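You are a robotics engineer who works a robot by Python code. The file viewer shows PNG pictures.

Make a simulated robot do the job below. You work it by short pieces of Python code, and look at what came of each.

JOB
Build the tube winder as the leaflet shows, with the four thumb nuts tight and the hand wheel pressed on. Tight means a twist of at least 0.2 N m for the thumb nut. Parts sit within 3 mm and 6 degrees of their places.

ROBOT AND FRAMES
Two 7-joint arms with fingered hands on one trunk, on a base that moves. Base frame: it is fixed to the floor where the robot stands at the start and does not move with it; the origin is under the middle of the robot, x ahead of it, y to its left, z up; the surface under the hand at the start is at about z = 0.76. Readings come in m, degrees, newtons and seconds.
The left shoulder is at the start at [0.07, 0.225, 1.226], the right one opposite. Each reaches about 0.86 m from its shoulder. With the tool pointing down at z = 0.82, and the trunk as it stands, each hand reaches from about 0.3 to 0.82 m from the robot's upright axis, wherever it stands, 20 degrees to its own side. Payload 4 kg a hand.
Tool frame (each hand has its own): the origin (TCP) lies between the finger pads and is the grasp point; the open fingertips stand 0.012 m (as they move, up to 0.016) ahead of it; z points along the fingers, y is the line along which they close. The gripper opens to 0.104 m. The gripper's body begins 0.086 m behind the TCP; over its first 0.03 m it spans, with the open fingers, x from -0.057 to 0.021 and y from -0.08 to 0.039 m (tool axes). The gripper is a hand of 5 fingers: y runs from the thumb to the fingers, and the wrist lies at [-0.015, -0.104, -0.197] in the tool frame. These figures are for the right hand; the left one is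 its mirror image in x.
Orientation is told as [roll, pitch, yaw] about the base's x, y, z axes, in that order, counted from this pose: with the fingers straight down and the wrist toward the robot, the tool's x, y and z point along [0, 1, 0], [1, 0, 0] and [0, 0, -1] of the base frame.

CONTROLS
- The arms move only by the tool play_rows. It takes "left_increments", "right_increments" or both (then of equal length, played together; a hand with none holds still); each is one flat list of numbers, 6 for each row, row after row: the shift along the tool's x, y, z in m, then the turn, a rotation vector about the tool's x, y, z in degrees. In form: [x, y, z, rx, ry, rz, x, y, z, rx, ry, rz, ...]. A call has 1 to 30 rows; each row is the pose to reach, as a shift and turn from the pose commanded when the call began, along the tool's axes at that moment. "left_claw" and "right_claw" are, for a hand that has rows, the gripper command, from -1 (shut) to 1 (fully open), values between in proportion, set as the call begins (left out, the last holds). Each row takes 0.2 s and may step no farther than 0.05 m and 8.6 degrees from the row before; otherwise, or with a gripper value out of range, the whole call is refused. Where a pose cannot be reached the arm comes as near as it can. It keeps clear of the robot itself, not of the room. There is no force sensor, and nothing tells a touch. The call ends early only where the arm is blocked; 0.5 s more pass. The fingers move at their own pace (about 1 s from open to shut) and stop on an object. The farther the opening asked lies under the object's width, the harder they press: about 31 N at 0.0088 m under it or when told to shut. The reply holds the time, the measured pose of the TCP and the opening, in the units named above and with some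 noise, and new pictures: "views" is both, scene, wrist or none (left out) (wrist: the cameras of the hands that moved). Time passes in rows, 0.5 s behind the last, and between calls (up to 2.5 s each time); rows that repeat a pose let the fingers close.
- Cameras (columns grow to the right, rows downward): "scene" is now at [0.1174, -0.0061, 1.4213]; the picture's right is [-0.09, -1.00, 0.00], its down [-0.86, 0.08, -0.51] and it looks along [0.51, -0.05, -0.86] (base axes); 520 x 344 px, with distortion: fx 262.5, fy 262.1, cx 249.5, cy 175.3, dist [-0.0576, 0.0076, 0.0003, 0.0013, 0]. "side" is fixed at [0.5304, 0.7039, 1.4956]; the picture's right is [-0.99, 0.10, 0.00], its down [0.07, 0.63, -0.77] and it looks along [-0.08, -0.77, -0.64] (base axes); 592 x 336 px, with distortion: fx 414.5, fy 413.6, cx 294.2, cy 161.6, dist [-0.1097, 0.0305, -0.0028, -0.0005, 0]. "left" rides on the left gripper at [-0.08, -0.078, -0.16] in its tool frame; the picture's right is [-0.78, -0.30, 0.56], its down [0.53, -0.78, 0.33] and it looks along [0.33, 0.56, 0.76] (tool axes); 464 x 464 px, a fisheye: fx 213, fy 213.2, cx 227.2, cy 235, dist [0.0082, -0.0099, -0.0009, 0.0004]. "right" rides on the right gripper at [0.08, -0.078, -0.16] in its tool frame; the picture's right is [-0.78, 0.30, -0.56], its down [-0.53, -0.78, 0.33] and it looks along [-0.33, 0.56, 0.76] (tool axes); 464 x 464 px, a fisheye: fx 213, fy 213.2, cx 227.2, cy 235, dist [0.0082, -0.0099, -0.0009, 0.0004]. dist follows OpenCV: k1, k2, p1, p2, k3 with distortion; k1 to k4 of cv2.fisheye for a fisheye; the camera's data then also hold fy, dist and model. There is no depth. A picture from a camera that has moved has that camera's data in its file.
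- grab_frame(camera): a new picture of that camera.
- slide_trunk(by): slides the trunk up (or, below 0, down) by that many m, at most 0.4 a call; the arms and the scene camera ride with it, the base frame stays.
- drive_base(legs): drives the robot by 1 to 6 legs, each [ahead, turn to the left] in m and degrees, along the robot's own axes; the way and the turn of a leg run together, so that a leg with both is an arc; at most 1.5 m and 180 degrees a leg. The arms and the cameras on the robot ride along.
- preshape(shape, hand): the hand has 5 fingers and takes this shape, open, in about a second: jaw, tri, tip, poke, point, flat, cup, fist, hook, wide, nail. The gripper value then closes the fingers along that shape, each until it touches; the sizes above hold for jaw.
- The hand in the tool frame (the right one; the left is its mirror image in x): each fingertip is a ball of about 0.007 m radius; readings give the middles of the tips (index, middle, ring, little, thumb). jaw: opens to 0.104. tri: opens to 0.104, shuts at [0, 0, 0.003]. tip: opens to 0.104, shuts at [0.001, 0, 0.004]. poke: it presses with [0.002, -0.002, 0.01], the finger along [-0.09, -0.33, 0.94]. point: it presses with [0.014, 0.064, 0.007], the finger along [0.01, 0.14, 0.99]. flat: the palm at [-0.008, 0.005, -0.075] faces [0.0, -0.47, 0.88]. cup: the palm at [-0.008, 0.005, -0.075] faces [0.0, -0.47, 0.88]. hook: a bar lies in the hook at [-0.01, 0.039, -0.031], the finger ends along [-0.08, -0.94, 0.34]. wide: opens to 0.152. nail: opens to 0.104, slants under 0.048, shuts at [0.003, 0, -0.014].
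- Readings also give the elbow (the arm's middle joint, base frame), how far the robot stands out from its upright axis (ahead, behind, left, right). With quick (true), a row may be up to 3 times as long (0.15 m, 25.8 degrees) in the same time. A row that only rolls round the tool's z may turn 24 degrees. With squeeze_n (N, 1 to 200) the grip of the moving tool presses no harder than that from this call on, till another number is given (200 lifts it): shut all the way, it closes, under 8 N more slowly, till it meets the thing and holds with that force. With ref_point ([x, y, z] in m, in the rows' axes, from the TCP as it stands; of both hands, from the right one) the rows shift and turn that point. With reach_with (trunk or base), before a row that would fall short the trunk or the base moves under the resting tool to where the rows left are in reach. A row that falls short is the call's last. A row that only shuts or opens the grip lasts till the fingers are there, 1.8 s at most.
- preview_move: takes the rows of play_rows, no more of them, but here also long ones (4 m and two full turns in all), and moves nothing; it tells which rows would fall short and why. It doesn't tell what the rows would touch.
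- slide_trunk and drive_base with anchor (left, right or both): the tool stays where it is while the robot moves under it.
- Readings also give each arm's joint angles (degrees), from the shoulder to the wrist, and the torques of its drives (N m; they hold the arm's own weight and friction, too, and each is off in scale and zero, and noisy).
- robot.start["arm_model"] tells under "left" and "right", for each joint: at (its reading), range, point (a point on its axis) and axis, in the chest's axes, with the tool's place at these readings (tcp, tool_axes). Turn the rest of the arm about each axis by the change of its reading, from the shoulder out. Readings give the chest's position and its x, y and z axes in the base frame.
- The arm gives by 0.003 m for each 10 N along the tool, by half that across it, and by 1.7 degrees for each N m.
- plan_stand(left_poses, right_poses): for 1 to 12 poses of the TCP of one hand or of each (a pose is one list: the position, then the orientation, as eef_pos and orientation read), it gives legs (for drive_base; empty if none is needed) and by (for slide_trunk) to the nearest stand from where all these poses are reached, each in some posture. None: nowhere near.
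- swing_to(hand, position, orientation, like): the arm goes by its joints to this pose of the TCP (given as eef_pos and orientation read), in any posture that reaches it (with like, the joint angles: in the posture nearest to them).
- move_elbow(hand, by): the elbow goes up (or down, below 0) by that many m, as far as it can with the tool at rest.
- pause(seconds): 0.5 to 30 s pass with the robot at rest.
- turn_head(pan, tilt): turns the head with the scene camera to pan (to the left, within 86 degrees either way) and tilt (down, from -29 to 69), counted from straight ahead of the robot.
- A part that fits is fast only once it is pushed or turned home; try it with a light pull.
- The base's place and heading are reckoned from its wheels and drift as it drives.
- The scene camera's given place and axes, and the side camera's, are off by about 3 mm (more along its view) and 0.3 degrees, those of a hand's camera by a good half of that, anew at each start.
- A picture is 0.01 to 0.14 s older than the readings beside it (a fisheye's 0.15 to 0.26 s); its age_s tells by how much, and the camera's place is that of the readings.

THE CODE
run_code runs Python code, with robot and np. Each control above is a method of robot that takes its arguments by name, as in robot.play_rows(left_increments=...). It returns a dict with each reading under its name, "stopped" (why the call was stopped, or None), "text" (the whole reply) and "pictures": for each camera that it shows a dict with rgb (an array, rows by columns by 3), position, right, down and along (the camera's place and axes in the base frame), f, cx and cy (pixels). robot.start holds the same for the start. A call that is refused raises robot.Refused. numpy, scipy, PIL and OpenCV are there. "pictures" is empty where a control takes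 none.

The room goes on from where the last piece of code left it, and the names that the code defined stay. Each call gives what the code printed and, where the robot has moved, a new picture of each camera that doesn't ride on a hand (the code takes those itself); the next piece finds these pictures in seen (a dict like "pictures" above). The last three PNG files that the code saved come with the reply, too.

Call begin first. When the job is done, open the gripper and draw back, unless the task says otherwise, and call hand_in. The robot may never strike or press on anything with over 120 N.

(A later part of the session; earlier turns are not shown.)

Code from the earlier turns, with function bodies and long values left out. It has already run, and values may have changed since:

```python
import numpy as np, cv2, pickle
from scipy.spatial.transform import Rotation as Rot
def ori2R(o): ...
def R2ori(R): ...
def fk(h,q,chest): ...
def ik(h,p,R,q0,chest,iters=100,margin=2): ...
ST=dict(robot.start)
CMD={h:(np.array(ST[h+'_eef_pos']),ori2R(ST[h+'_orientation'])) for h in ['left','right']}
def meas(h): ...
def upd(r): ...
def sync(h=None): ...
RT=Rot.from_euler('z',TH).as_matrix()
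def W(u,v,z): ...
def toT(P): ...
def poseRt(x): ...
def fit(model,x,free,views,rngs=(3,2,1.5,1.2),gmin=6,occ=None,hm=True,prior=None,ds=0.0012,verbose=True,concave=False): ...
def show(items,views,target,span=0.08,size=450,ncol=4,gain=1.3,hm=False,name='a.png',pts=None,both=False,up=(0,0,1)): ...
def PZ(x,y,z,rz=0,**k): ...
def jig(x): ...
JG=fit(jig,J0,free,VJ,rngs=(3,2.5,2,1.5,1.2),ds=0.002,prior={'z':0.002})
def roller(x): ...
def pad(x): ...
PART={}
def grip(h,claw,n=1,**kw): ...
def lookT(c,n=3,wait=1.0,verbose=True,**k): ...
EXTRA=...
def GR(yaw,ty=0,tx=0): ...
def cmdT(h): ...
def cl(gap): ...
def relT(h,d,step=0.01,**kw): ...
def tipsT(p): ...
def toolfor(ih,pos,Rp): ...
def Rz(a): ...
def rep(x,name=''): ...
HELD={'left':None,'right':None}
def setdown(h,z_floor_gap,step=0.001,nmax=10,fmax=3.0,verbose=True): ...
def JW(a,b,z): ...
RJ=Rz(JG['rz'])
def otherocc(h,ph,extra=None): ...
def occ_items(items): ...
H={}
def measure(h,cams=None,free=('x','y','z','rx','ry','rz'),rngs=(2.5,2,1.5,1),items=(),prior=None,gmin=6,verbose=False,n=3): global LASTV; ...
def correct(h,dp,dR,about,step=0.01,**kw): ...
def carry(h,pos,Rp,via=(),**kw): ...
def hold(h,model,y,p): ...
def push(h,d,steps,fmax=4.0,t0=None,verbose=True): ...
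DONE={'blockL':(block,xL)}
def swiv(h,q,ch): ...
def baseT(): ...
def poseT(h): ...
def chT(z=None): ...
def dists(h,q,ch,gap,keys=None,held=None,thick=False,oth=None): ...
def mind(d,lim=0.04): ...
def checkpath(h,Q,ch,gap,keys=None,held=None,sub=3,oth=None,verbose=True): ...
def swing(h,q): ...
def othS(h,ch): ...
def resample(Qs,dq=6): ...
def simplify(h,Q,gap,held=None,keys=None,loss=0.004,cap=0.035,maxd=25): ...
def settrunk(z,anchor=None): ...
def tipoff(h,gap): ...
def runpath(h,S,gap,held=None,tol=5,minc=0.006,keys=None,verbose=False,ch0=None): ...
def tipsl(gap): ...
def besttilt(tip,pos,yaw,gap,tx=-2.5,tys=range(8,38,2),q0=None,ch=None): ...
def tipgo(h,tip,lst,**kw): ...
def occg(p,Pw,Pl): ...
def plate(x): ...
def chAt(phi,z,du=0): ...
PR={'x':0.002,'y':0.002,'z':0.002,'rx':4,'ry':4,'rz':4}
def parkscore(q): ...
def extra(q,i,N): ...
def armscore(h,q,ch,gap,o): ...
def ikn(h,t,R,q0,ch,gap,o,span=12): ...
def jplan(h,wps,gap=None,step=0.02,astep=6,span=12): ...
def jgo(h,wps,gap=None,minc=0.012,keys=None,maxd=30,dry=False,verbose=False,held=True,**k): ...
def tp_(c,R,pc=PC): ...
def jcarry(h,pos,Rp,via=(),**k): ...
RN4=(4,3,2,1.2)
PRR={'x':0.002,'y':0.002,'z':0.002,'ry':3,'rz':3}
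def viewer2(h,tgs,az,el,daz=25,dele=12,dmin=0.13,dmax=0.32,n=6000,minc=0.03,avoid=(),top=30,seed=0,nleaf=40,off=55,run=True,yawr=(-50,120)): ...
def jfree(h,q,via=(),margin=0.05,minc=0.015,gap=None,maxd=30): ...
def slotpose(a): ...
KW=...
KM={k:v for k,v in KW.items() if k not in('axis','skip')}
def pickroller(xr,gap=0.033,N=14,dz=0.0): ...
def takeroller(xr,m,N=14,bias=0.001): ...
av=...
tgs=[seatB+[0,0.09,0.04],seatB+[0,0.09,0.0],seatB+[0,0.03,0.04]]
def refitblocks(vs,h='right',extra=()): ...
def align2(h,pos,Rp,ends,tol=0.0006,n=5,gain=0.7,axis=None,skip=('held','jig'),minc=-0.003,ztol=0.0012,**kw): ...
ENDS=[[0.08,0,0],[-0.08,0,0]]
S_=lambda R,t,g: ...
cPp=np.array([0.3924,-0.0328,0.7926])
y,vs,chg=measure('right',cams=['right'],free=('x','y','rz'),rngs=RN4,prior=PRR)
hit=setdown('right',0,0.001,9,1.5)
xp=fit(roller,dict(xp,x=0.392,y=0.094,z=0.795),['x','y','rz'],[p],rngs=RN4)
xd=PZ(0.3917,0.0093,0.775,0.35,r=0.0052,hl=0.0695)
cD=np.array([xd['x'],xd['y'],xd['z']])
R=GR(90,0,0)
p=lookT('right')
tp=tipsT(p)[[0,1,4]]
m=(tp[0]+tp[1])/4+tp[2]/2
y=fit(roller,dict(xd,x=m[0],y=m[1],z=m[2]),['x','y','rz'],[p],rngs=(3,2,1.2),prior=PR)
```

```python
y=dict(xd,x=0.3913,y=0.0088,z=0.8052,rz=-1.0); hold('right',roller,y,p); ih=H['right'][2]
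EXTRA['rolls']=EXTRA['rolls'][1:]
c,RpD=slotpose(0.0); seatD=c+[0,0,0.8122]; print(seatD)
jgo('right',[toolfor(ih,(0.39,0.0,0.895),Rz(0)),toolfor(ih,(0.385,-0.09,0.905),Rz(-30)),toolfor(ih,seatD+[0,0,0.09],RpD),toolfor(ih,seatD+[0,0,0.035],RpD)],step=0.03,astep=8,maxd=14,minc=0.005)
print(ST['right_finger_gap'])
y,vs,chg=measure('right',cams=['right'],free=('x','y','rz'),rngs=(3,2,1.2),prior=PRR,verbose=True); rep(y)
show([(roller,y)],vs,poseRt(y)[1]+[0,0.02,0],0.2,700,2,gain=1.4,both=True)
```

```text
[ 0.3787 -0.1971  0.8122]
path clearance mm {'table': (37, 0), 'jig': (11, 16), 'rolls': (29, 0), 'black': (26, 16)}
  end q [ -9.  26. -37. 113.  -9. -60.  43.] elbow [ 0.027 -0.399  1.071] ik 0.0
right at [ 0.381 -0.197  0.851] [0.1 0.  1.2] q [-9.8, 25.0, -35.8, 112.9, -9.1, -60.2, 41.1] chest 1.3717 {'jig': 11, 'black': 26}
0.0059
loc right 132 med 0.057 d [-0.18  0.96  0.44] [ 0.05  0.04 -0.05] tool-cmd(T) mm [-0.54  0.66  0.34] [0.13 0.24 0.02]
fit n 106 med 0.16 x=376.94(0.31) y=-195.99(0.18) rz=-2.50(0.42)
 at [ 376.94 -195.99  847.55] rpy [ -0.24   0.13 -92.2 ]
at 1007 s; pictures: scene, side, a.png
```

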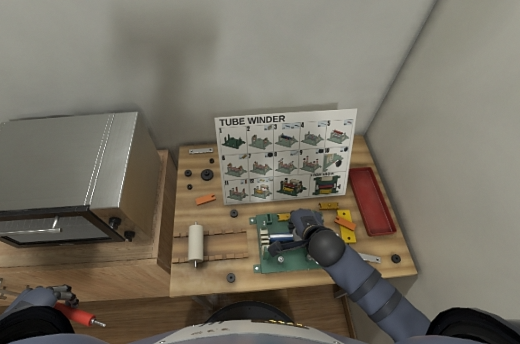

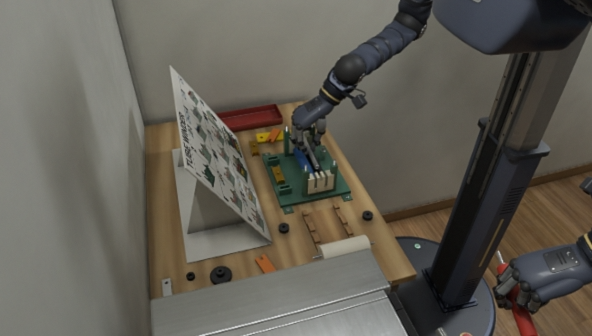

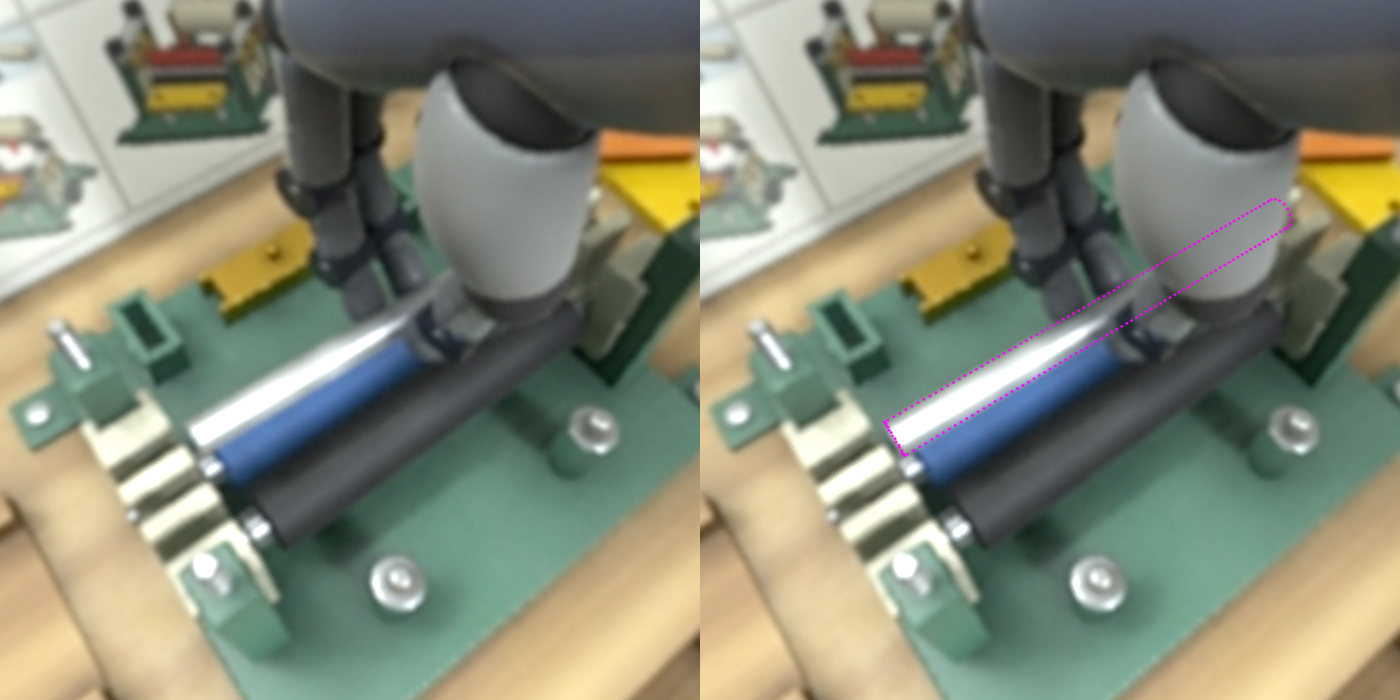

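```python
correct('right',np.array([0.0013,-0.001,-0.008]),Rz(1.8),poseRt(y)[1],minc=-0.003,skip=('held',))
ok,tot=push('right',[0,0,-1],[0.005,0.005,0.004,0.002,0.001,0.001,0.001,0.001,0.001,0.001],fmax=1.8); print(ok,tot)
relT('right',[0,0,0.0008],minc=-0.02,skip=('held',),quiet=True)
grip('right',cl(0.017),3,quiet=True); HELD['right']=None
relT('right',[0,0,0.05],step=0.008,minc=-0.02)
p=lookT('right')
xk=dict(xd,x=seatD[0],y=seatD[1],z=seatD[2],rx=0.,ry=0.,rz=0.,R0=RpD)
show([(roller,xk)],[p],seatD+[0,0.02,0],0.2,700,2,gain=1.4,both=True)
```

```text
5.0 mm F [ 0.8  0.1 -0.9] lag [ 0.8 -2.3  1.2] gap 0.0055
  10.0 mm F [ 0.4  0.1 -0.5] lag [-0.7 -1.1  0.6] gap 0.0055
  14.0 mm F [-0.4 -0.1  0.7] lag [ 0.9 -0.6 -1. ] gap 0.0064
  16.0 mm F [ 0.2  0.2 -0.3] lag [ 0.2 -0.8 -0.4] gap 0.0064
  17.0 mm F [-0.1  0.1 -0. ] lag [0.1 0.3 0.5] gap 0.0064
  18.0 mm F [ 0.2  0.1 -0.3] lag [-0.9 -0.6  0.5] gap 0.0064
  19.0 mm F [ 0.   0.4 -2.6] lag [-0.3 -1.1  0.9] gap 0.0065
False 0.019000000000000003
right pos [ 0.4126 -0.1334  0.8737] ori [ 0.3  0.1 12.3] err mm [ 1.1 -1.3 -0.9] deg [ 0.2  0.1 -0.2] gap 0.0191 q [-9.0, 26.2, -35.2, 116.9, -6.2, -63.4, 38.6] elb [0.0941, -0.3893, 1.07] t 1021.0
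loc right 130 med 0.058 d [ 0.43  0.5  -0.26] [0.06 0.08 0.07] tool-cmd(T) mm [ 0.66  0.46 -1.01] [ 0.09  0.23 -0.3 ]
at 1022 s; pictures: scene, side, a.png
```

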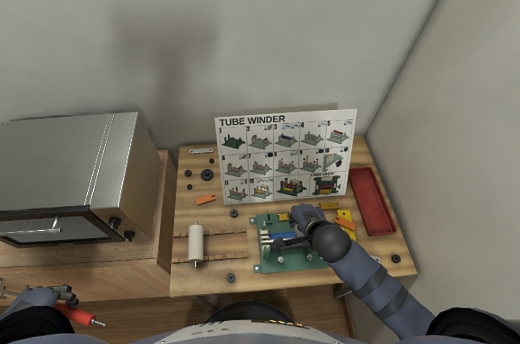

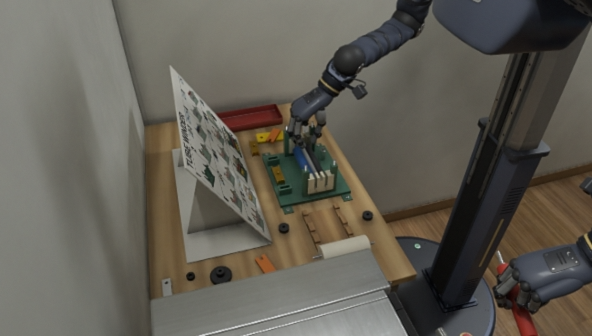

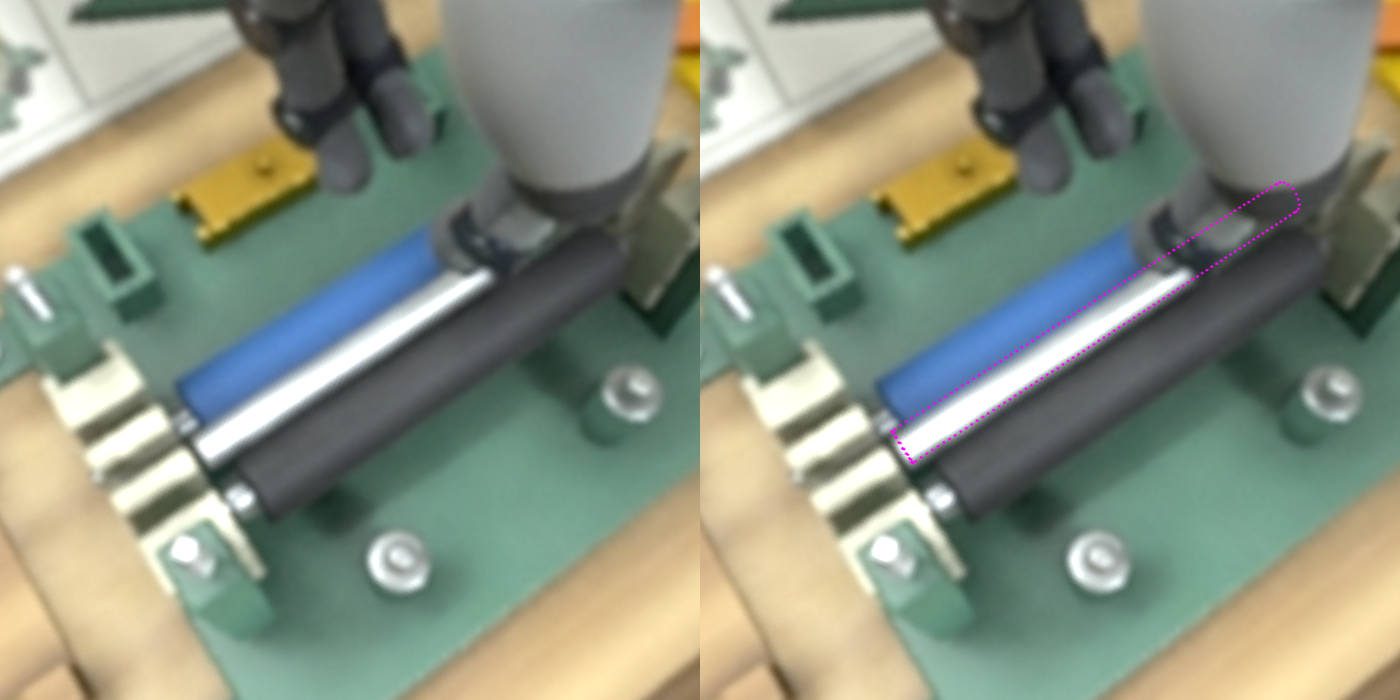

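```python
DONE['rod']=(roller,dict(xk,y=xk['y']+0.0005)); EXTRA['black'].append(([0.373,-0.267,0.80],[0.384,-0.127,0.8175]))
ITEMS=[(jig,JG)]+list(DONE.values()); KW['items']=KM['items']=ITEMS
c,Rp=slotpose(0.0); RpR=Rz(180)@Rp; seatRed=c+[0,0,0.8291]; ihL=H['left'][2]
jgo('right',[((0.38,-0.22,0.93),None),((0.42,-0.38,0.98),ori2R([0,-15,30]))],step=0.04,astep=10)
t,R=toolfor(ihL,seatRed+[0,0,0.085],RpR); q,e=ik('left',t,R,[0,25,-45,115,-10,-70,45],chT(),margin=8); print(np.round(q),e)
t1,R1=toolfor(ihL,(0.33,0.08,0.94),Rz(85)); q1,e=ik('left',t1,R1,[-10,30,-10,130,30,-60,0],chT(),margin=8); print(np.round(q1),e)
jfree('left',q,via=[q1])
av=[toolfor(ihL,seatRed+[0,0,dz],RpR) for dz in (0.08,0.04,0.0,0.015)]
tgs=[seatRed+[0,-0.09,0.015],seatRed+[0,-0.09,0.0],seatRed+[0,-0.03,0.02]]
viewer2('right',tgs,-118,20,daz=25,dele=12,dmin=0.13,dmax=0.28,avoid=av)
y,vs,chg=measure('left',**dict(KM,rngs=(5,3,2,1.2)),verbose=True); rep(y); print(ST['left_finger_gap'])
show([(roller,y)],vs,poseRt(y)[1],0.26,600,2,gain=1.5)
```

```text
path clearance mm {'rwall': (31, 6)}
  end q [-20.  42.   9. 115.  69. -48. -34.] elbow [-0.014 -0.483  1.135] ik 0.0002
  dt 1.2 chest 1.3711 elbow mm 9 err [ 0.5  0.8 -0.5] {}
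right at [ 0.42 -0.38  0.98] [  0. -15.  30.] q [-20.2, 42.9, 8.3, 114.6, 69.3, -46.9, -33.9] chest 1.3708 {'rwall': 26}
[  4. -13. -58.  91. -36. -87.  61.] 4.9417278207577965e-05
[-34.   3. -18. 136. -18. -67.  18.] 0.00603270573444261
path clearance mm {'jig': (30, 26), 'self': (-15, 26)}
  dt 1.6 chest 1.3706 elbow mm 22 err [-0.1  0.1 -1. ] {}
  dt 1.8 chest 1.3711 elbow mm 50 err [ 0.7 -0.9  0.6] {}
STOPPED None
Traceback (most recent call last):
  File "code197", line 7, in <module>
    jfree('left',q,via=[q1])
    ~~~~~^^^^^^^^^^^^^^^^^^^
  File "code173", line 42, in jfree
    S=simplify(h,Q,gap,held=HELD[h],maxd=maxd); runpath(h,S[1:],gap,held=HELD[h],minc=min(c-0.005,0.01),ch0=ch)
                                                ~~~~~~~^^^^^^^^^^^^^^^^^^^^^^^^^^^^^^^^^^^^^^^^^^^^^^^^^^^^^^^^
  File "code105", line 14, in runpath
    if r['stopped'] or de>0.025: print('STOPPED',r['stopped']); sync(h); raise RuntimeError('stopped')
                                                                         ^^^^^^^^^^^^^^^^^^^^^^^^^^^^^
RuntimeError: stopped
at 1031 s; pictures: scene, side
```

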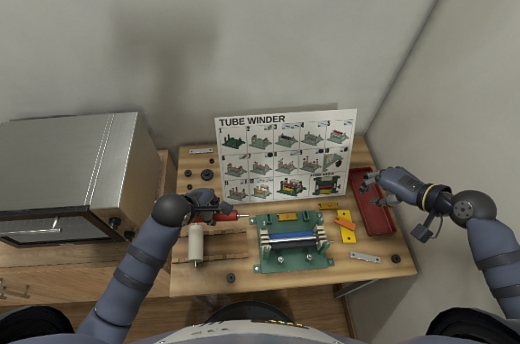

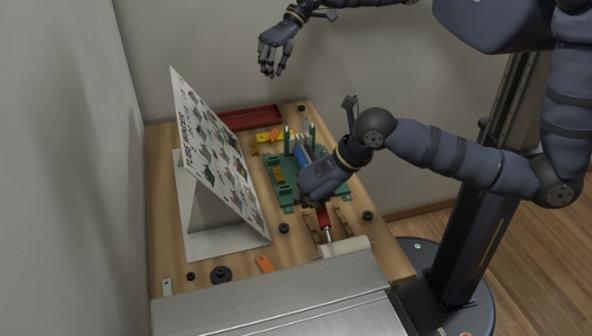

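```python
print(ST['left_joint angles'],poseT('left'),ST['left_finger_gap'])
jgo('left',[toolfor(ihL,seatRed+[0,0.1,0.1],RpR),toolfor(ihL,seatRed+[0,0,0.095],RpR),toolfor(ihL,seatRed+[0,0,0.07],RpR)],step=0.03,astep=8)
av=[toolfor(ihL,seatRed+[0,0,dz],RpR) for dz in (0.07,0.04,0.0,0.015)]
tgs=[seatRed+[0,-0.09,0.015],seatRed+[0,-0.09,0.0],seatRed+[0,-0.03,0.02]]
viewer2('right',tgs,-118,20,daz=25,dele=12,dmin=0.13,dmax=0.28,avoid=av)
y,vs,chg=measure('left',**dict(KM,rngs=(5,3,2,1.2)),verbose=True); rep(y); print(ST['left_finger_gap'])
show([(roller,y)],vs,poseRt(y)[1],0.26,600,2,gain=1.5)
```

```text
[-6.0, 12.2, -23.2, 113.7, 4.7, -72.4, 28.6] (array([0.431, 0.025, 0.896]), array([-10.4,   7.5,  -7.3])) 0.0194
path clearance mm {'jig': (33, 9), 'self': (19, 9)}
  end q [ 34.  -3. -88.  89.  -4. -96.  93.] elbow [0.285 0.126 1.098] ik 0.0
  dt 1.1 chest 1.3714 elbow mm 11 err [-0.1  0.7  0.8] {}
  dt 2.0 chest 1.3704 elbow mm 15 err [-0.9 -0.4 -1.4] {}
  dt 2.0 chest 1.3718 elbow mm 62 err [ 0.3 -0.6 -1. ] {}
STOPPED None
Traceback (most recent call last):
  File "code198", line 2, in <module>
    jgo('left',[toolfor(ihL,seatRed+[0,0.1,0.1],RpR),toolfor(ihL,seatRed+[0,0,0.095],RpR),toolfor(ihL,seatRed+[0,0,0.07],RpR)],step=0.03,astep=8)
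    ~~~^^^^^^^^^^^^^^^^^^^^^^^^^^^^^^^^^^^^^^^^^^^^^^^^^^^^^^^^^^^^^^^^^^^^^^^^^^^^^^^^^^^^^^^^^^^^^^^^^^^^^^^^^^^^^^^^^^^^^^^^^^^^^^^^^^^^^^^^^^
  File "code161", line 33, in jgo
    runpath(h,S[1:],gap,held=hd,keys=keys,minc=min(minc,c)-0.004,ch0=ch,verbose=verbose)
    ~~~~~~~^^^^^^^^^^^^^^^^^^^^^^^^^^^^^^^^^^^^^^^^^^^^^^^^^^^^^^^^^^^^^^^^^^^^^^^^^^^^^
  File "code105", line 14, in runpath
    if r['stopped'] or de>0.025: print('STOPPED',r['stopped']); sync(h); raise RuntimeError('stopped')
                                                                         ^^^^^^^^^^^^^^^^^^^^^^^^^^^^^
RuntimeError: stopped
at 1036 s; pictures: scene, side
```

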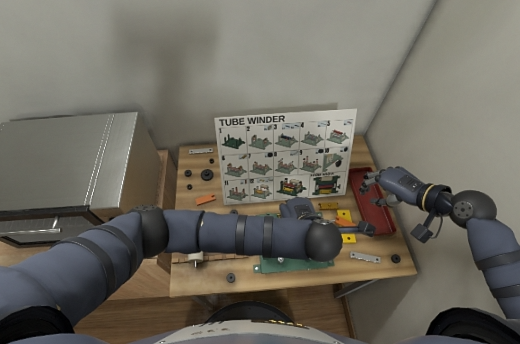

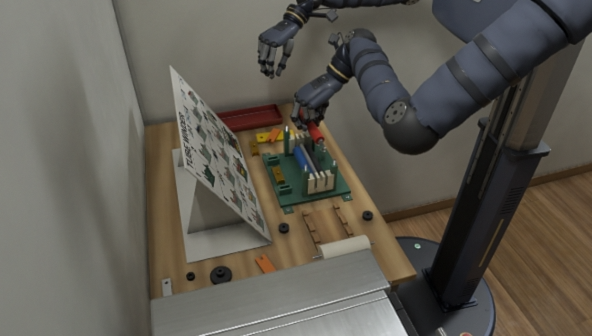

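```python
print(ST['left_joint angles'],poseT('left'),ST['left_finger_gap'],toT(ST['left_elbow']))
def runpath(h,S,gap,held=None,tol=5,minc=0.006,keys=None,verbose=False,ch0=None):
    "S: joint postures planned for the chest ch0; the tool poses are kept if the trunk drifts"
    ch0=ch0 or chT()
    for qp in S:
        cur=np.array(ST[h+'_joint angles']); ch=chT(); o=othS(h,ch); t,Rt,_,_=fk(h,qp,ch0)
        q,e=ik(h,t,Rt,qp,ch,margin=1)
        if np.linalg.norm(cmdT(h)[0]-t)<0.0005 and Rot.from_matrix(cmdT(h)[1].T@Rt).magnitude()<0.003 and np.linalg.norm(swiv(h,q,ch)-swiv(h,cur,ch))<0.008: continue
        c=checkpath(h,[cur,q],ch,gap,keys,held,sub=6,oth=o,verbose=False)
        if c<minc or e>0.001: checkpath(h,[cur,q],ch,gap,keys,held,sub=6,oth=o); raise RuntimeError('segment too tight')
        p,R=W(*t),RT@Rt; t0=ST['time']; r=upd(robot.swing_to(hand=h,position=[float(a) for a in p],orientation=[float(a) for a in R2ori(R)],like=[float(a) for a in q])); CMD[h]=(p,R)
        c2=chT(); qa=np.array(ST[h+'_joint angles']); de=np.linalg.norm(swiv(h,q,ch)-swiv(h,qa,c2)); d=dists(h,qa,c2,gap,keys,held,oth=o); ca=min(v[-14:].min() if held is None else v[-14-len(held):-len(held)].min() for k,v in d.items() if k!='self')
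        if verbose or de>0.02: print('  dt',round(ST['time']-t0,1),'chest',round(c2[0][2],4),'elbow mm',round(de*1000),'err',np.round((meas(h)[0]-p)*1000,1),mind(d,0.025))
        if r['stopped'] or (de>0.02 and ca<0.012): print('STOPPED',r['stopped']); sync(h); raise RuntimeError('stopped')
    print(h,'at',*poseT(h),'q',ST[h+'_joint angles'],'chest',round(chT()[0][2],4),mind(dists(h,np.array(ST[h+'_joint angles']),chT(),gap,keys,held),0.03))
carry('left',seatRed+[0,0,0.07],RpR,step=0.01)
av=[toolfor(ihL,seatRed+[0,0,dz],RpR) for dz in (0.07,0.04,0.0,0.015)]
tgs=[seatRed+[0,-0.09,0.015],seatRed+[0,-0.09,0.0],seatRed+[0,-0.03,0.02]]
viewer2('right',tgs,-118,20,daz=25,dele=12,dmin=0.13,dmax=0.28,avoid=av)
y,vs,chg=measure('left',**dict(KM,rngs=(5,3,2,1.2)),verbose=True); rep(y); print(ST['left_finger_gap'])
show([(roller,y)],vs,poseRt(y)[1],0.26,600,2,gain=1.5)
```

```text
[40.3, -3.3, -92.0, 92.7, 3.3, -99.9, 97.5] (array([ 0.378, -0.197,  0.926]), array([ 0. , -0.4,  1.7])) 0.0195 [0.3103 0.1236 1.1233]
left pos [ 0.4092 -0.1313  0.9026] ori [-0.2  0.  11.2] err mm [ 1.5 -0.5  0.5] deg [-0.1  0.2 -0.1] gap 0.0198 q [38.5, -3.0, -92.5, 89.5, 2.1, -96.0, 98.0] elb [0.2845, 0.1759, 1.1149] t 1037.6
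  near: {'held_jig': 0.034}
viewer d 0.132 az -133 el 26 at [ 0.487 -0.311  0.854] [  3. -51.  35.] [  1.  33. -25.  62. -17.  48.  43.]
path clearance mm {'rwall': (25, 0)}
right at [ 0.487 -0.311  0.854] [  3.  -50.9  34.5] q [1.6, 33.0, -26.1, 61.7, -15.6, 48.1, 42.7] chest 1.3722 {}
loc left 121 med 0.055 d [0.6  0.76 0.1 ] [-0.07  0.04 -0.01] tool-cmd(T) mm [-0.01  1.08  0.84] [-0.33  0.37 -0.05]
loc right 78 med 0.068 d [-0.92  0.01  0.4 ] [-0.04  0.02  0.1 ] tool-cmd(T) mm [0.78 1.19 0.33] [-0.1   0.15 -0.03]
fit n 556 med 0.23 x=378.23(0.11) y=-195.87(0.12) z=899.60(0.05) rx=-0.38(0.06) rz=0.42(0.11)
 at [ 378.23 -195.87  899.6 ] rpy [ 0.37  0.7  90.66]
0.0198
at 1044 s; pictures: scene, side, a.png
```

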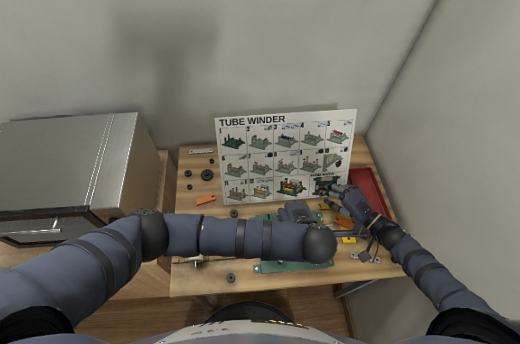

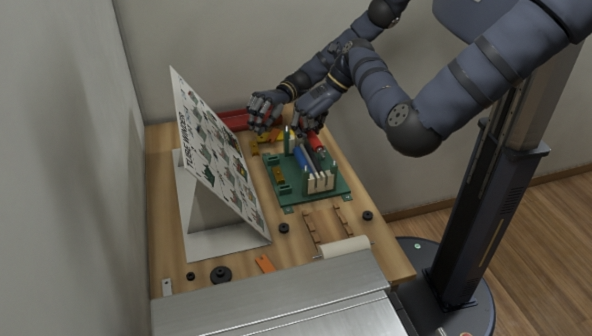

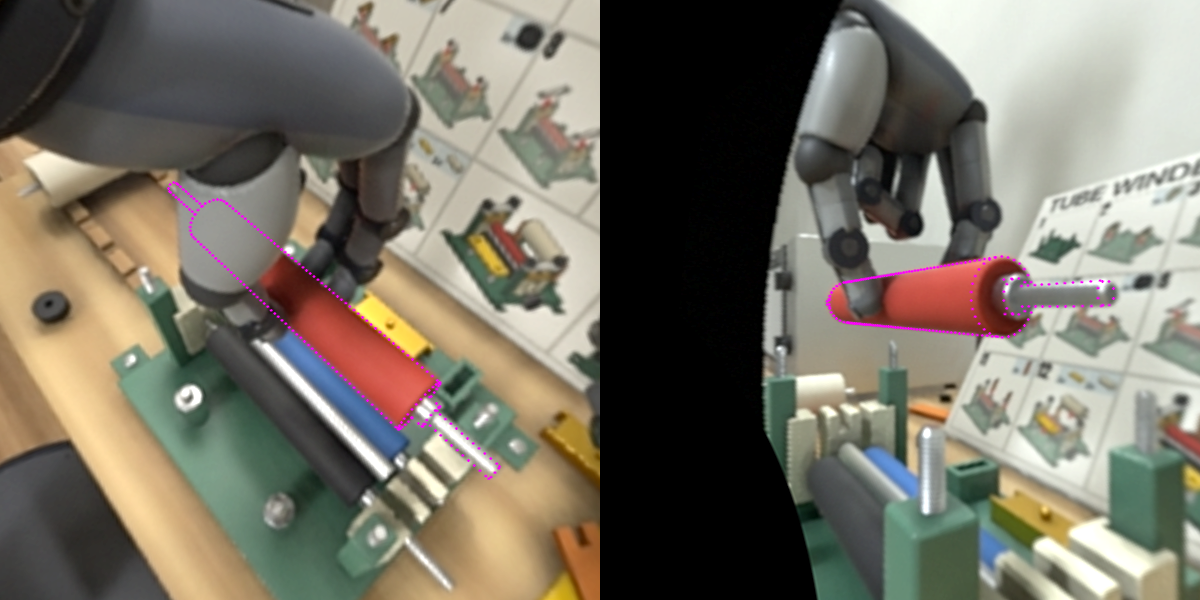

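```python
refitblocks(vs,'left',extra=[(roller,y)])
c,Rp=slotpose(0.0); RpR=Rz(180)@Rp; seatRed=c+[0,0,0.8291]; print(seatRed,RpR[:,0])
ITEMS=[(jig,JG)]+list(DONE.values()); KM['items']=ITEMS
ok,y,vs=align2('left',seatRed+[0,0,0.025],RpR,ENDS,tol=0.0015,ztol=0.002,axis=0,n=2,**KM)
ok,y,vs=align2('left',seatRed+[0,0,0.0105],RpR,ENDS,tol=0.0007,axis=0,n=6,**KM)
if ok: ok,tot=push('left',[0,0,-1],[0.003,0.0015,0.0015,0.0015,0.001,0.001,0.001,0.001,0.001,0.001],fmax=2.5)
y,vs,chg=measure('left',**KM); rep(y)
show([(roller,y)],vs,poseRt(y)[1]+[0,-0.05,0],0.18,600,2,gain=1.5)
```

```text
fit n 482 med 0.36 x=377.48(0.11) y=-113.12(0.25) rz=-1.33(0.43)
fit n 813 med 0.26 x=377.80(0.06) y=-280.78(0.05) rz=0.29(0.11)
[ 0.3776 -0.197   0.8291] [-0.0019  1.      0.    ]
  need mm [ -0.68  -1.18 -45.5 ] deg [ 0.7   0.   -0.51] ends [[0.0, -1.2, -44.5], [-1.4, -1.2, -46.5]] in-hand 0.07 [121, 78]
  need mm [ 1.39  0.35 -1.06] deg [ 0.64  0.   -0.38] ends [[1.9, 0.4, -0.2], [0.9, 0.3, -2.0]] in-hand 1.44 [124, 74]
  need mm [ 0.97  0.71 -0.84] deg [-0.77 -0.   -0.77] ends [[2.1, 0.7, -1.9], [-0.1, 0.7, 0.2]] in-hand 0.6 [120, 74]
  need mm [  1.04   1.2  -15.43] deg [-0.77 -0.   -0.75] ends [[2.1, 1.2, -16.5], [-0.0, 1.2, -14.3]] in-hand 0.54 [121, 74]
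  need mm [ 0.6  -1.96 -0.21] deg [-1.91 -0.   -0.61] ends [[1.5, -1.9, -2.9], [-0.2, -2.0, 2.5]] in-hand 1.35 [122, 76]
  need mm [-0.06 -0.76 -0.16] deg [-0.32 -0.   -0.61] ends [[0.8, -0.8, -0.6], [-0.9, -0.8, 0.3]] in-hand 0.15 [123, 76]
  need mm [0.08 0.4  0.18] deg [-0.46 -0.   -0.54] ends [[0.8, 0.4, -0.5], [-0.7, 0.4, 0.8]] in-hand 0.26 [122, 76]
  need mm [-0.22  0.27  0.23] deg [-0.22 -0.    0.15] ends [[-0.4, 0.3, -0.1], [-0.0, 0.3, 0.5]] in-hand 0.36 [122, 76]
  3.0 mm F [ 0.1 -0.3 -0.3] lag [-0.1  0.7  1.8] gap 0.0199
  4.5 mm F [ 0.3 -0.  -0.4] lag [-1.7  1.1  1. ] gap 0.0199
  6.0 mm F [ 0.3 -0.7 -0.4] lag [-1.3  1.1  0.7] gap 0.0199
  7.5 mm F [ 0.5 -0.5 -0.2] lag [-2.4 -0.1  0.2] gap 0.0199
  8.5 mm F [ 0.7 -0.3 -0.6] lag [-2.4  0.   1.2] gap 0.0199
  9.5 mm F [ 0.7 -0.1 -0.5] lag [-1.3  0.2  0.9] gap 0.0199
  10.5 mm F [ 0.4 -0.1 -0.4] lag [-1.4 -0.2  0.7] gap 0.0199
  11.5 mm F [ 0.4 -0.3 -0.5] lag [-0.9  0.8  1.4] gap 0.0199
  12.5 mm F [ 0.8 -0.7 -1.3] lag [-0.7  1.   0.4] gap 0.0202
  13.5 mm F [ 0.2 -0.3 -0.7] lag [-0.7  0.8  0.9] gap 0.0202
 at [ 377.68 -196.97  827.16] rpy [ 0.25  0.06 89.86]
at 1069 s; pictures: scene, side, a.png
```

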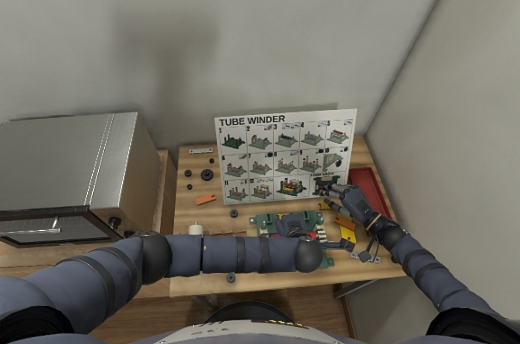

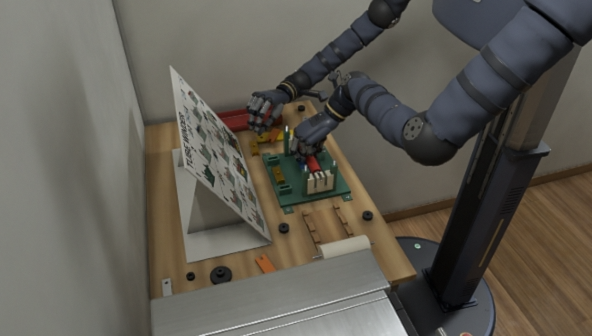

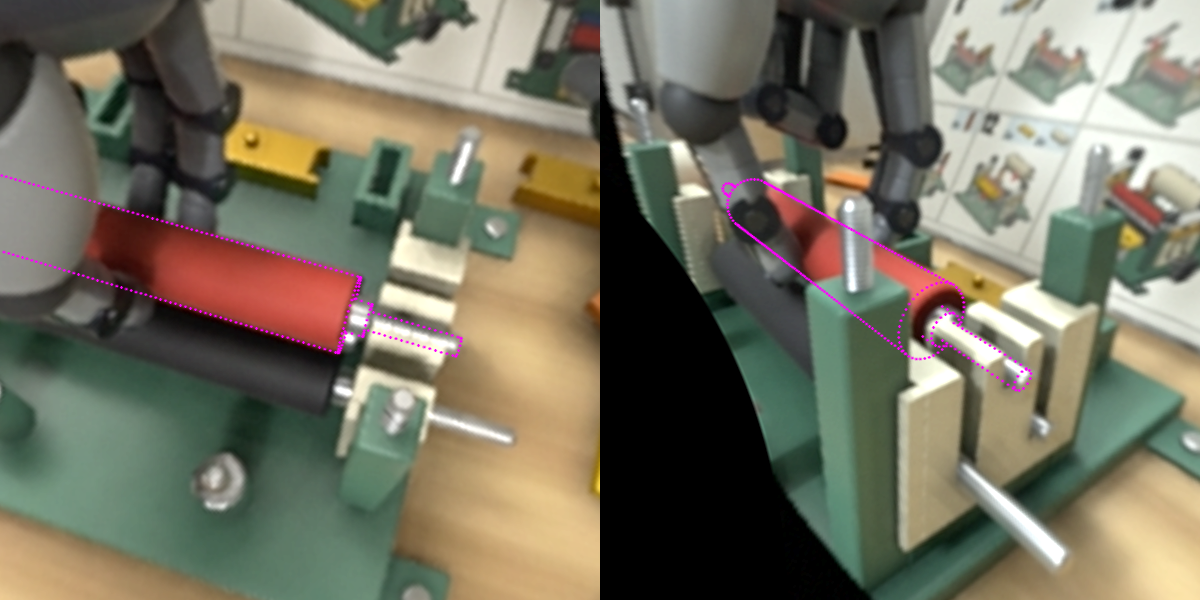

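```python
ok,tot=push('left',[0,0,-1],[0.001]*5,fmax=2.5); print(ok,tot)
grip('left',cl(0.036),3,quiet=True); HELD['left']=None
relT('left',[0,0,0.055],step=0.01,minc=0.0,quiet=True)
p=lookT('left'); pl=lookT('right',wait=0)
xk=dict(y,x=seatRed[0],y=seatRed[1],z=0.8265,rx=0.,ry=0.,rz=0.,R0=RpR)
xk=fit(roller,xk,['x','y','z','rx','rz'],[p,pl],occ=otherocc('left',p,occ_items(ITEMS)),rngs=(3,2,1.5,1.2)); rep(xk); DONE['red']=(roller,xk)
EXTRA['black'].append(([0.366,-0.263,0.80],[0.39,-0.131,0.839]))
ITEMS=[(jig,JG)]+list(DONE.values()); KM['items']=ITEMS
xk2=fit(roller,DONE['black'][1],['x','y','z','rz','j1','rj'],[p,pl],occ=otherocc('left',p,occ_items([v for v in ITEMS if v is not DONE['black']])),rngs=(3,2,1.5,1.2),prior={'rj':0.0005}); rep(xk2)
show([(roller,xk),(roller,xk2)],[p,pl],seatRed+[0,-0.06,-0.01],0.16,650,2,gain=1.5)
```

```text
1.0 mm F [-0.2 -0.6 -1.9] lag [-1.5  0.2  2.4] gap 0.0194
  2.0 mm F [-0.  -1.1 -4.1] lag [-1.6 -0.1  3.2] gap 0.0194
False 0.002
loc left 123 med 0.045 d [0.05 1.26 1.1 ] [ 0.03 -0.04 -0.04] tool-cmd(T) mm [-1.07  0.99  1.13] [-0.03  0.29  0.1 ]
loc right 78 med 0.07 d [-0.96  0.09  0.39] [-0.06  0.01  0.08] tool-cmd(T) mm [0.4  1.36 0.52] [-0.12  0.15 -0.05]
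fit n 465 med 0.3 x=377.13(0.13) y=-198.42(0.15) z=828.97(0.15) rx=0.54(0.14) rz=-0.03(0.15)
 at [ 377.13 -198.42  828.97] rpy [-0.   -0.54 90.08]
fit n 364 med 0.28 x=363.02(0.26) y=-198.71(0.26) z=803.98(0.34) rz=0.46(0.07) j1=121.71(0.33) rj=1.51(0.07)
 at [ 363.02 -198.71  803.98] rpy [  0.    -0.2  -89.78]
at 1077 s; pictures: scene, side, a.png
```

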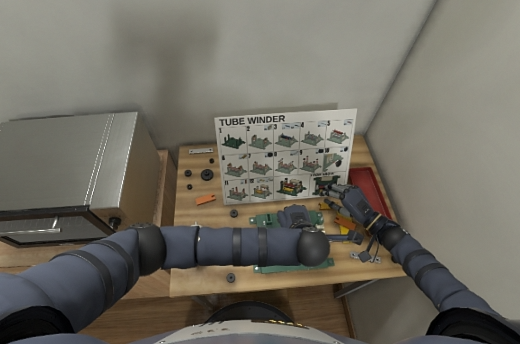

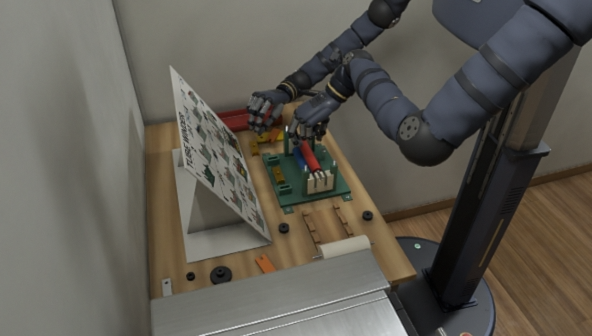

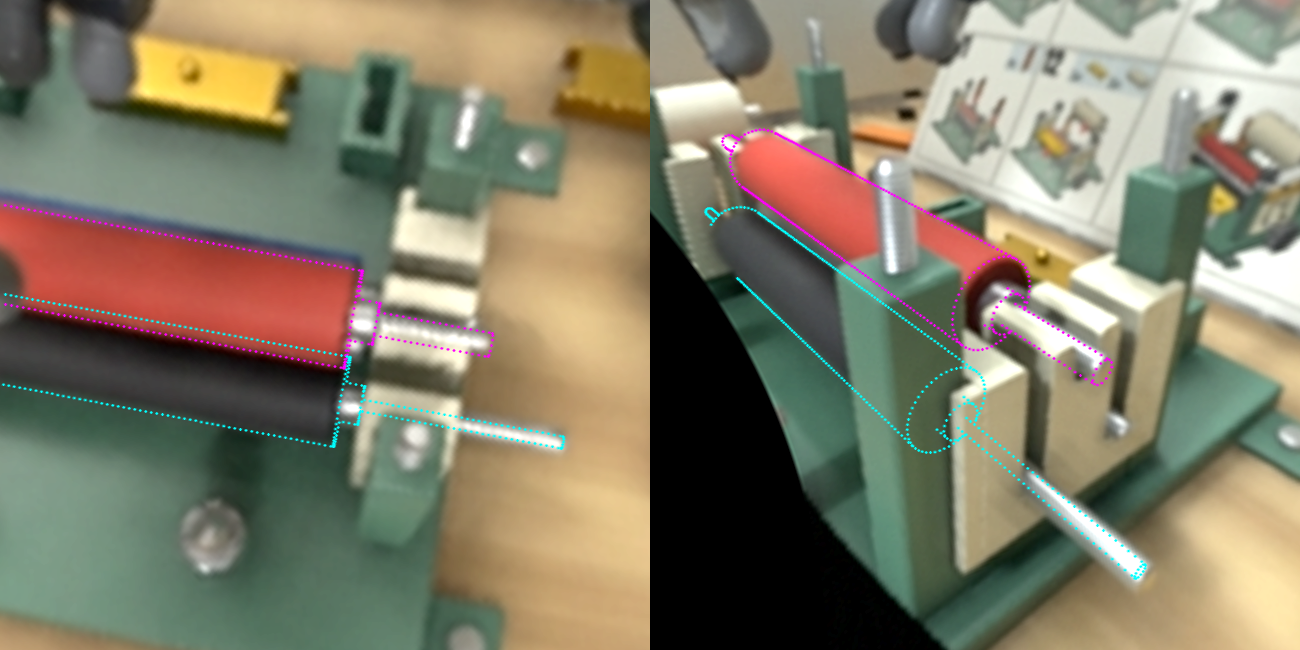

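```python
PAD=dict(a=0.0323,b=0.0105,h=0.013,ai=0.0272,bi=0.0076,rp=0.0026,hp=0.0176)
def padhover(h,x,ty=0,gap=0.034,via=()):
    c=np.array([x['x'],x['y'],x['z']+0.008]); R=GR(x['rz']-90,ty,0)
    grip(h,cl(gap),1,quiet=True)
    jgo(h,list(via)+[tp_(c+[0,0,0.10],R),tp_(c+[0,0,0.03],R)],gap=gap,step=0.03,astep=8,minc=0.006)
    p=lookT(h); tp=tipsT(p)[[0,1,4]]; m=(tp[0]+tp[1])/4+tp[2]/2; print(np.round(tp*1000,1))
    x=fit(pad,x,['x','y','rz'],[p],rngs=(3,2,1.2),occ=occ_items(ITEMS))
    show([(pad,x)],[p],c,0.11,600,2,gain=1.4,both=True,pts=list(tp))
    return x,m
jgo('right',[((0.46,-0.36,0.92),None)])
x1=PZ(0.4615,-0.1975,0.773,90.06,**PAD)
x1,m=padhover('left',x1)
```

```text
path clearance mm {'rwall': (25, 4)}
  end q [-10.  25.   9.  78. -53.  56.  72.] elbow [ 0.022 -0.405  1.074] ik 0.0
right at [ 0.46 -0.36  0.92] [  3.  -50.9  34.5] q [-10.6, 25.2, 8.0, 78.0, -52.6, 55.7, 71.8] chest 1.3716 {'rwall': 25}
path clearance mm {'jig': (31, 5), 'pad1': (16, 5), 'black': (23, 5), 'self': (33, 0)}
  end q [  49.   -9. -108.   62.   16.  -70.  106.] elbow [0.34  0.093 1.154] ik 0.0
  dt 1.1 chest 1.3701 elbow mm 44 err [-0.6 -0.3  0.3] {'pad1': 15, 'black': 21}
left at [ 0.461 -0.197  0.815] [-0.  -0.   0.1] q [40.4, -6.9, -94.1, 62.0, 4.4, -71.6, 96.4] chest 1.3701 {'jig': 29, 'pad1': 15, 'black': 21, 'self': 27}
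loc left 121 med 0.066 d [-0.34  1.05  0.06] [-0.03 -0.05 -0.06] tool-cmd(T) mm [-0.43  0.41  0.01] [-0.08  0.02 -0.03]
[[ 485.7 -204.7  810. ]
 [ 485.4 -188.5  809.7]
 [ 436.2 -197.6  811.4]]
fit n 181 med 0.19 x=461.35(0.13) y=-198.07(0.25) rz=89.55(0.34)
at 1083 s; pictures: scene, side, a.png
```

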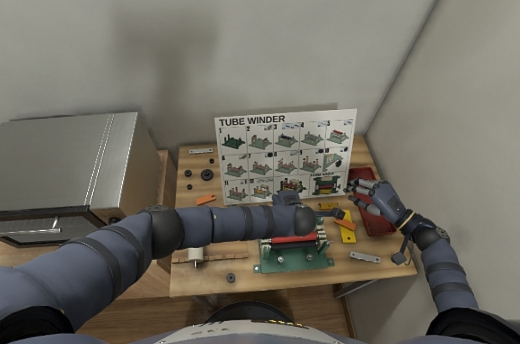

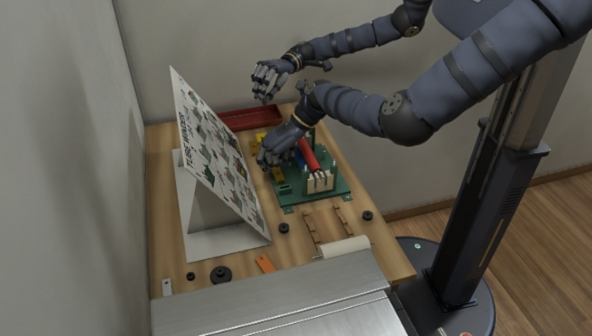

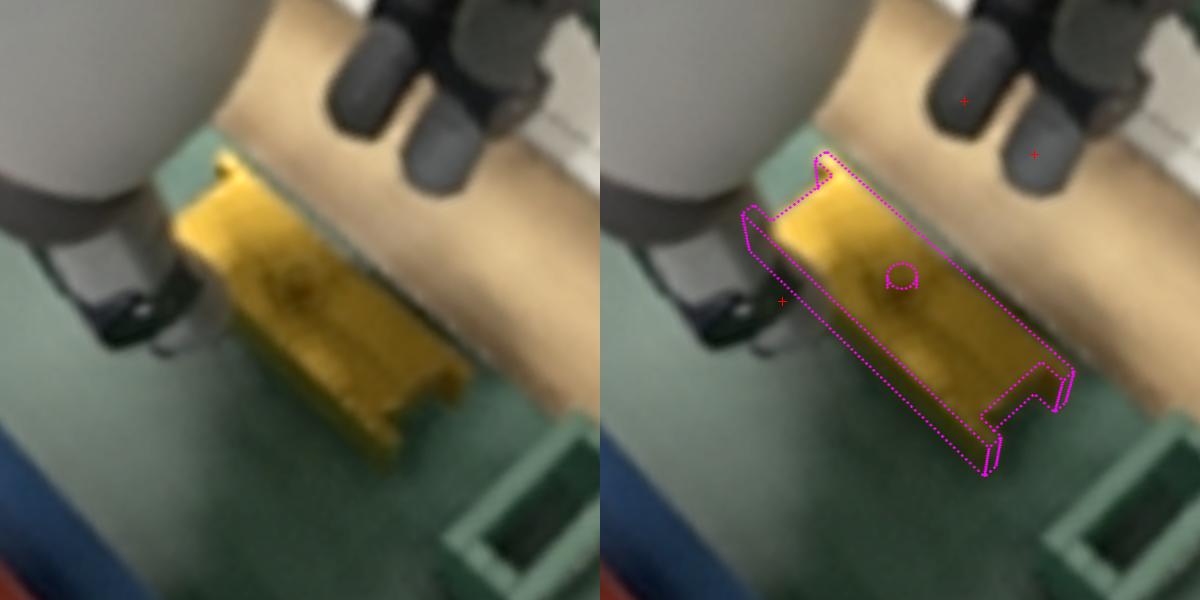

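```python
def takepad(h,x,m,zg=0.0085,N=12,tx=-1.5):
    t,R=cmdT(h); d=np.array([x['x'],x['y'],x['z']+zg])+0.0015*R[:,1]-m
    dR=Rot.from_rotvec(np.radians(tx)*R[:,0]).as_matrix(); correct(h,d,dR,m,step=0.007,minc=-0.003,skip=('pad1','pad2','plate'))
    grip(h,-1,1,squeeze_n=5,quiet=True); grip(h,-1,2,squeeze_n=N)
    p=lookT(h); y=fit(pad,x,['x','y','rz'],[p],rngs=RN4,prior=PR,occ=occ_items(ITEMS)); hold(h,pad,y,p)
    relT(h,[0,0,0.03],step=0.008,minc=-0.01,skip=('pad1','pad2','held','plate'),quiet=True)
    return H[h][2]
ihL=takepad('left',x1,m); EXTRA.pop('pad1'); print(ST['left_finger_gap'])
seatPL=JW(0,JG['pv'],0.8325); RpP=RJ.copy()
jgo('left',[toolfor(ihL,(0.46,-0.195,0.90),Rz(89)),toolfor(ihL,seatPL+[0.02,-0.02,0.07],Rz(30)),toolfor(ihL,seatPL+[0,0,0.065],RpP),toolfor(ihL,seatPL+[0,0,0.055],RpP)],step=0.03,astep=8,minc=0.008)
av=[toolfor(ihL,seatPL+[0,0,dz],RpP) for dz in (0.055,0.0,0.027)]
tgs=[seatPL+[0.033,-0.01,0.025],seatPL+[-0.033,-0.01,0.025],seatPL+[0,-0.01,0.02]]
viewer2('right',tgs,-120,22,daz=20,dele=10,dmin=0.13,dmax=0.26,avoid=av)
KP=dict(items=ITEMS,rngs=(4,3,2,1.2))
y,vs,chg=measure('left',verbose=True,**KP); rep(y)
show([(pad,y),(jig,JG)],vs,seatPL+[0,0,0.045],0.11,600,2,gain=1.4)
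```

```text
left pos [ 0.4922 -0.1185  0.7855] ori [ 0.1 -1.2  9.6] err mm [0.2 0.2 0.1] deg [ 0.   0.3 -0. ] gap 0.0165 q [37.2, -9.6, -93.4, 53.5, -0.2, -66.2, 97.3] elb [0.2788, 0.1381, 1.1128] t 1086.5
loc left 111 med 0.063 d [1.48 0.35 0.24] [-0.05 -0.06 -0.  ] tool-cmd(T) mm [ 0.81  0.54 -0.17] [-0.07  0.28 -0.04]
fit n 139 med 0.23 x=462.02(0.21) y=-198.09(0.28) rz=88.82(0.58)
0.0164
path clearance mm {'jig': (14, 16), 'black': (31, 0), 'self': (24, 0)}
  end q [  77.   17. -128.  101.   38.  -17.   37.] elbow [0.422 0.235 1.288] ik 0.0
left at [ 0.378 -0.115  0.9  ] [ -0.1  -1.2 -88.7] q [76.3, 17.6, -127.2, 101.0, 39.3, -17.9, 34.3] chest 1.3702 {'jig': 12}
viewer d 0.143 az -128 el 20 at [ 0.491 -0.209  0.877] [-38. -31.  62.] [ -5.  31. -33.  92. -22.   8.  12.]
path clearance mm {'rwall': (24, 0), 'arm': (32, 11)}
right at [ 0.491 -0.209  0.877] [-37.6 -31.4  61.7] q [-4.4, 31.1, -33.1, 91.2, -20.3, 8.5, 10.6] chest 1.3705 {}
loc left 40 med 0.033 d [-0.62  0.19  0.63] [-0.08 -0.05  0.04] tool-cmd(T) mm [ 0.22  0.05 -0.26] [-0.04  0.22  0.25]
loc right 89 med 0.048 d [0.21 0.78 0.13] [-0.03  0.    0.07] tool-cmd(T) mm [ 0.67  1.29 -0.11] [0.05 0.02 0.17]
fit n 281 med 0.25 x=377.09(0.13) y=-113.57(0.20) z=886.58(0.11) rx=1.19(0.42) ry=0.59(0.27) rz=0.18(0.41)
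 at [ 377.09 -113.57  886.58] rpy [1.15 0.79 0.58]
at 1098 s; pictures: scene, side, a.png
```

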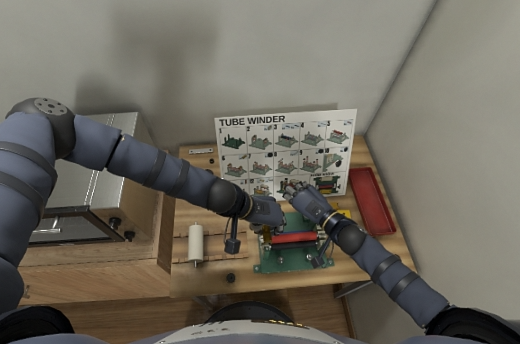

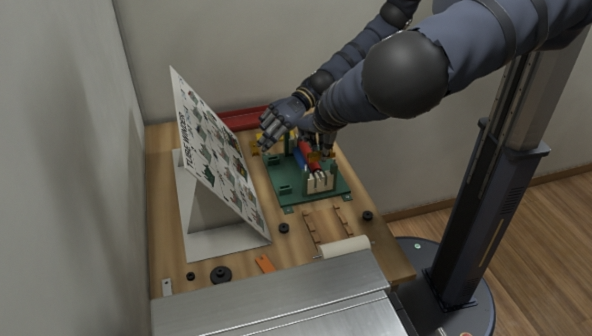

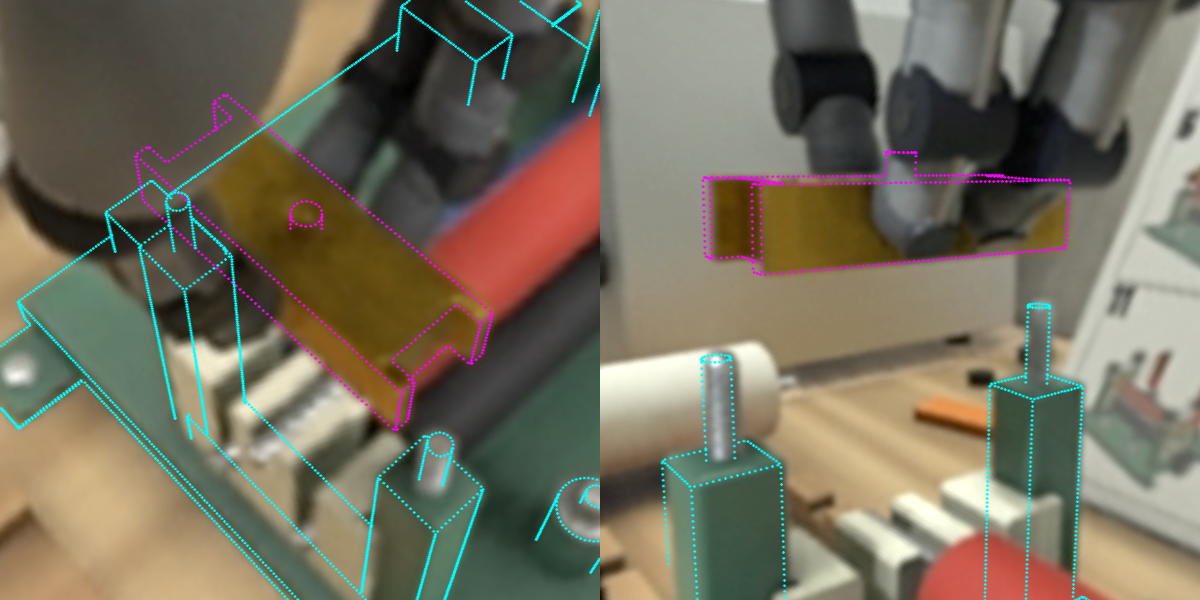

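```python
import inspect
print(seatPL,KP.keys(),H['left'][2] if H['left'] else None)
ok,y,vs=align2('left',seatPL+[0,0,0.045],RpP,[[0.03,0,0],[-0.03,0,0]],**KP)
print(ok,y)
show([(pad,y),(jig,JG)],vs,seatPL+[0,0,0.035],0.12,600,2,gain=1.4,both=True)
```

```text
[ 0.3778 -0.1131  0.8325] dict_keys(['items', 'rngs']) (array([-0.001 , -0.002 ,  0.0128]), array([[ 0.9998,  0.018 ,  0.0085],
       [ 0.0176, -0.9989,  0.0423],
       [ 0.0092, -0.0422, -0.9991]]))
  need mm [ 0.66  0.34 -9.05] deg [-1.21 -0.89 -0.61] ends [[0.7, 0.0, -8.6], [0.7, 0.7, -9.5]] in-hand 0.14 [40, 89]
  need mm [-1.19  0.26 -0.52] deg [-0.12 -0.02  0.25] ends [[-1.2, 0.4, -0.5], [-1.2, 0.1, -0.5]] in-hand 0.43 [38, 89]
  need mm [ 0.12 -1.16 -0.22] deg [-0.48 -0.1   0.1 ] ends [[0.1, -1.1, -0.2], [0.1, -1.2, -0.3]] in-hand 0.14 [36, 87]
  need mm [-0.22  0.41 -0.1 ] deg [0.19 0.49 0.22] ends [[-0.2, 0.5, -0.4], [-0.2, 0.3, 0.2]] in-hand 0.24 [37, 87]
True {'x': np.float64(0.37803300617695695), 'y': np.float64(-0.11348288326723598), 'z': np.float64(0.8775965672283083), 'rx': np.float64(-0.16156752247211542), 'ry': np.float64(-0.1928065795911738), 'rz': np.float64(-0.15517678758132433), 'a': 0.0323, 'b': 0.0105, 'h': 0.013, 'ai': 0.0272, 'bi': 0.0076, 'rp': 0.0026, 'hp': 0.0176, 'R0': array([[ 1.    , -0.0013, -0.0052],
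       [ 0.0013,  1.    ,  0.0005],
       [ 0.0051, -0.0005,  1.    ]])}
at 1104 s; pictures: scene, side, a.png
```

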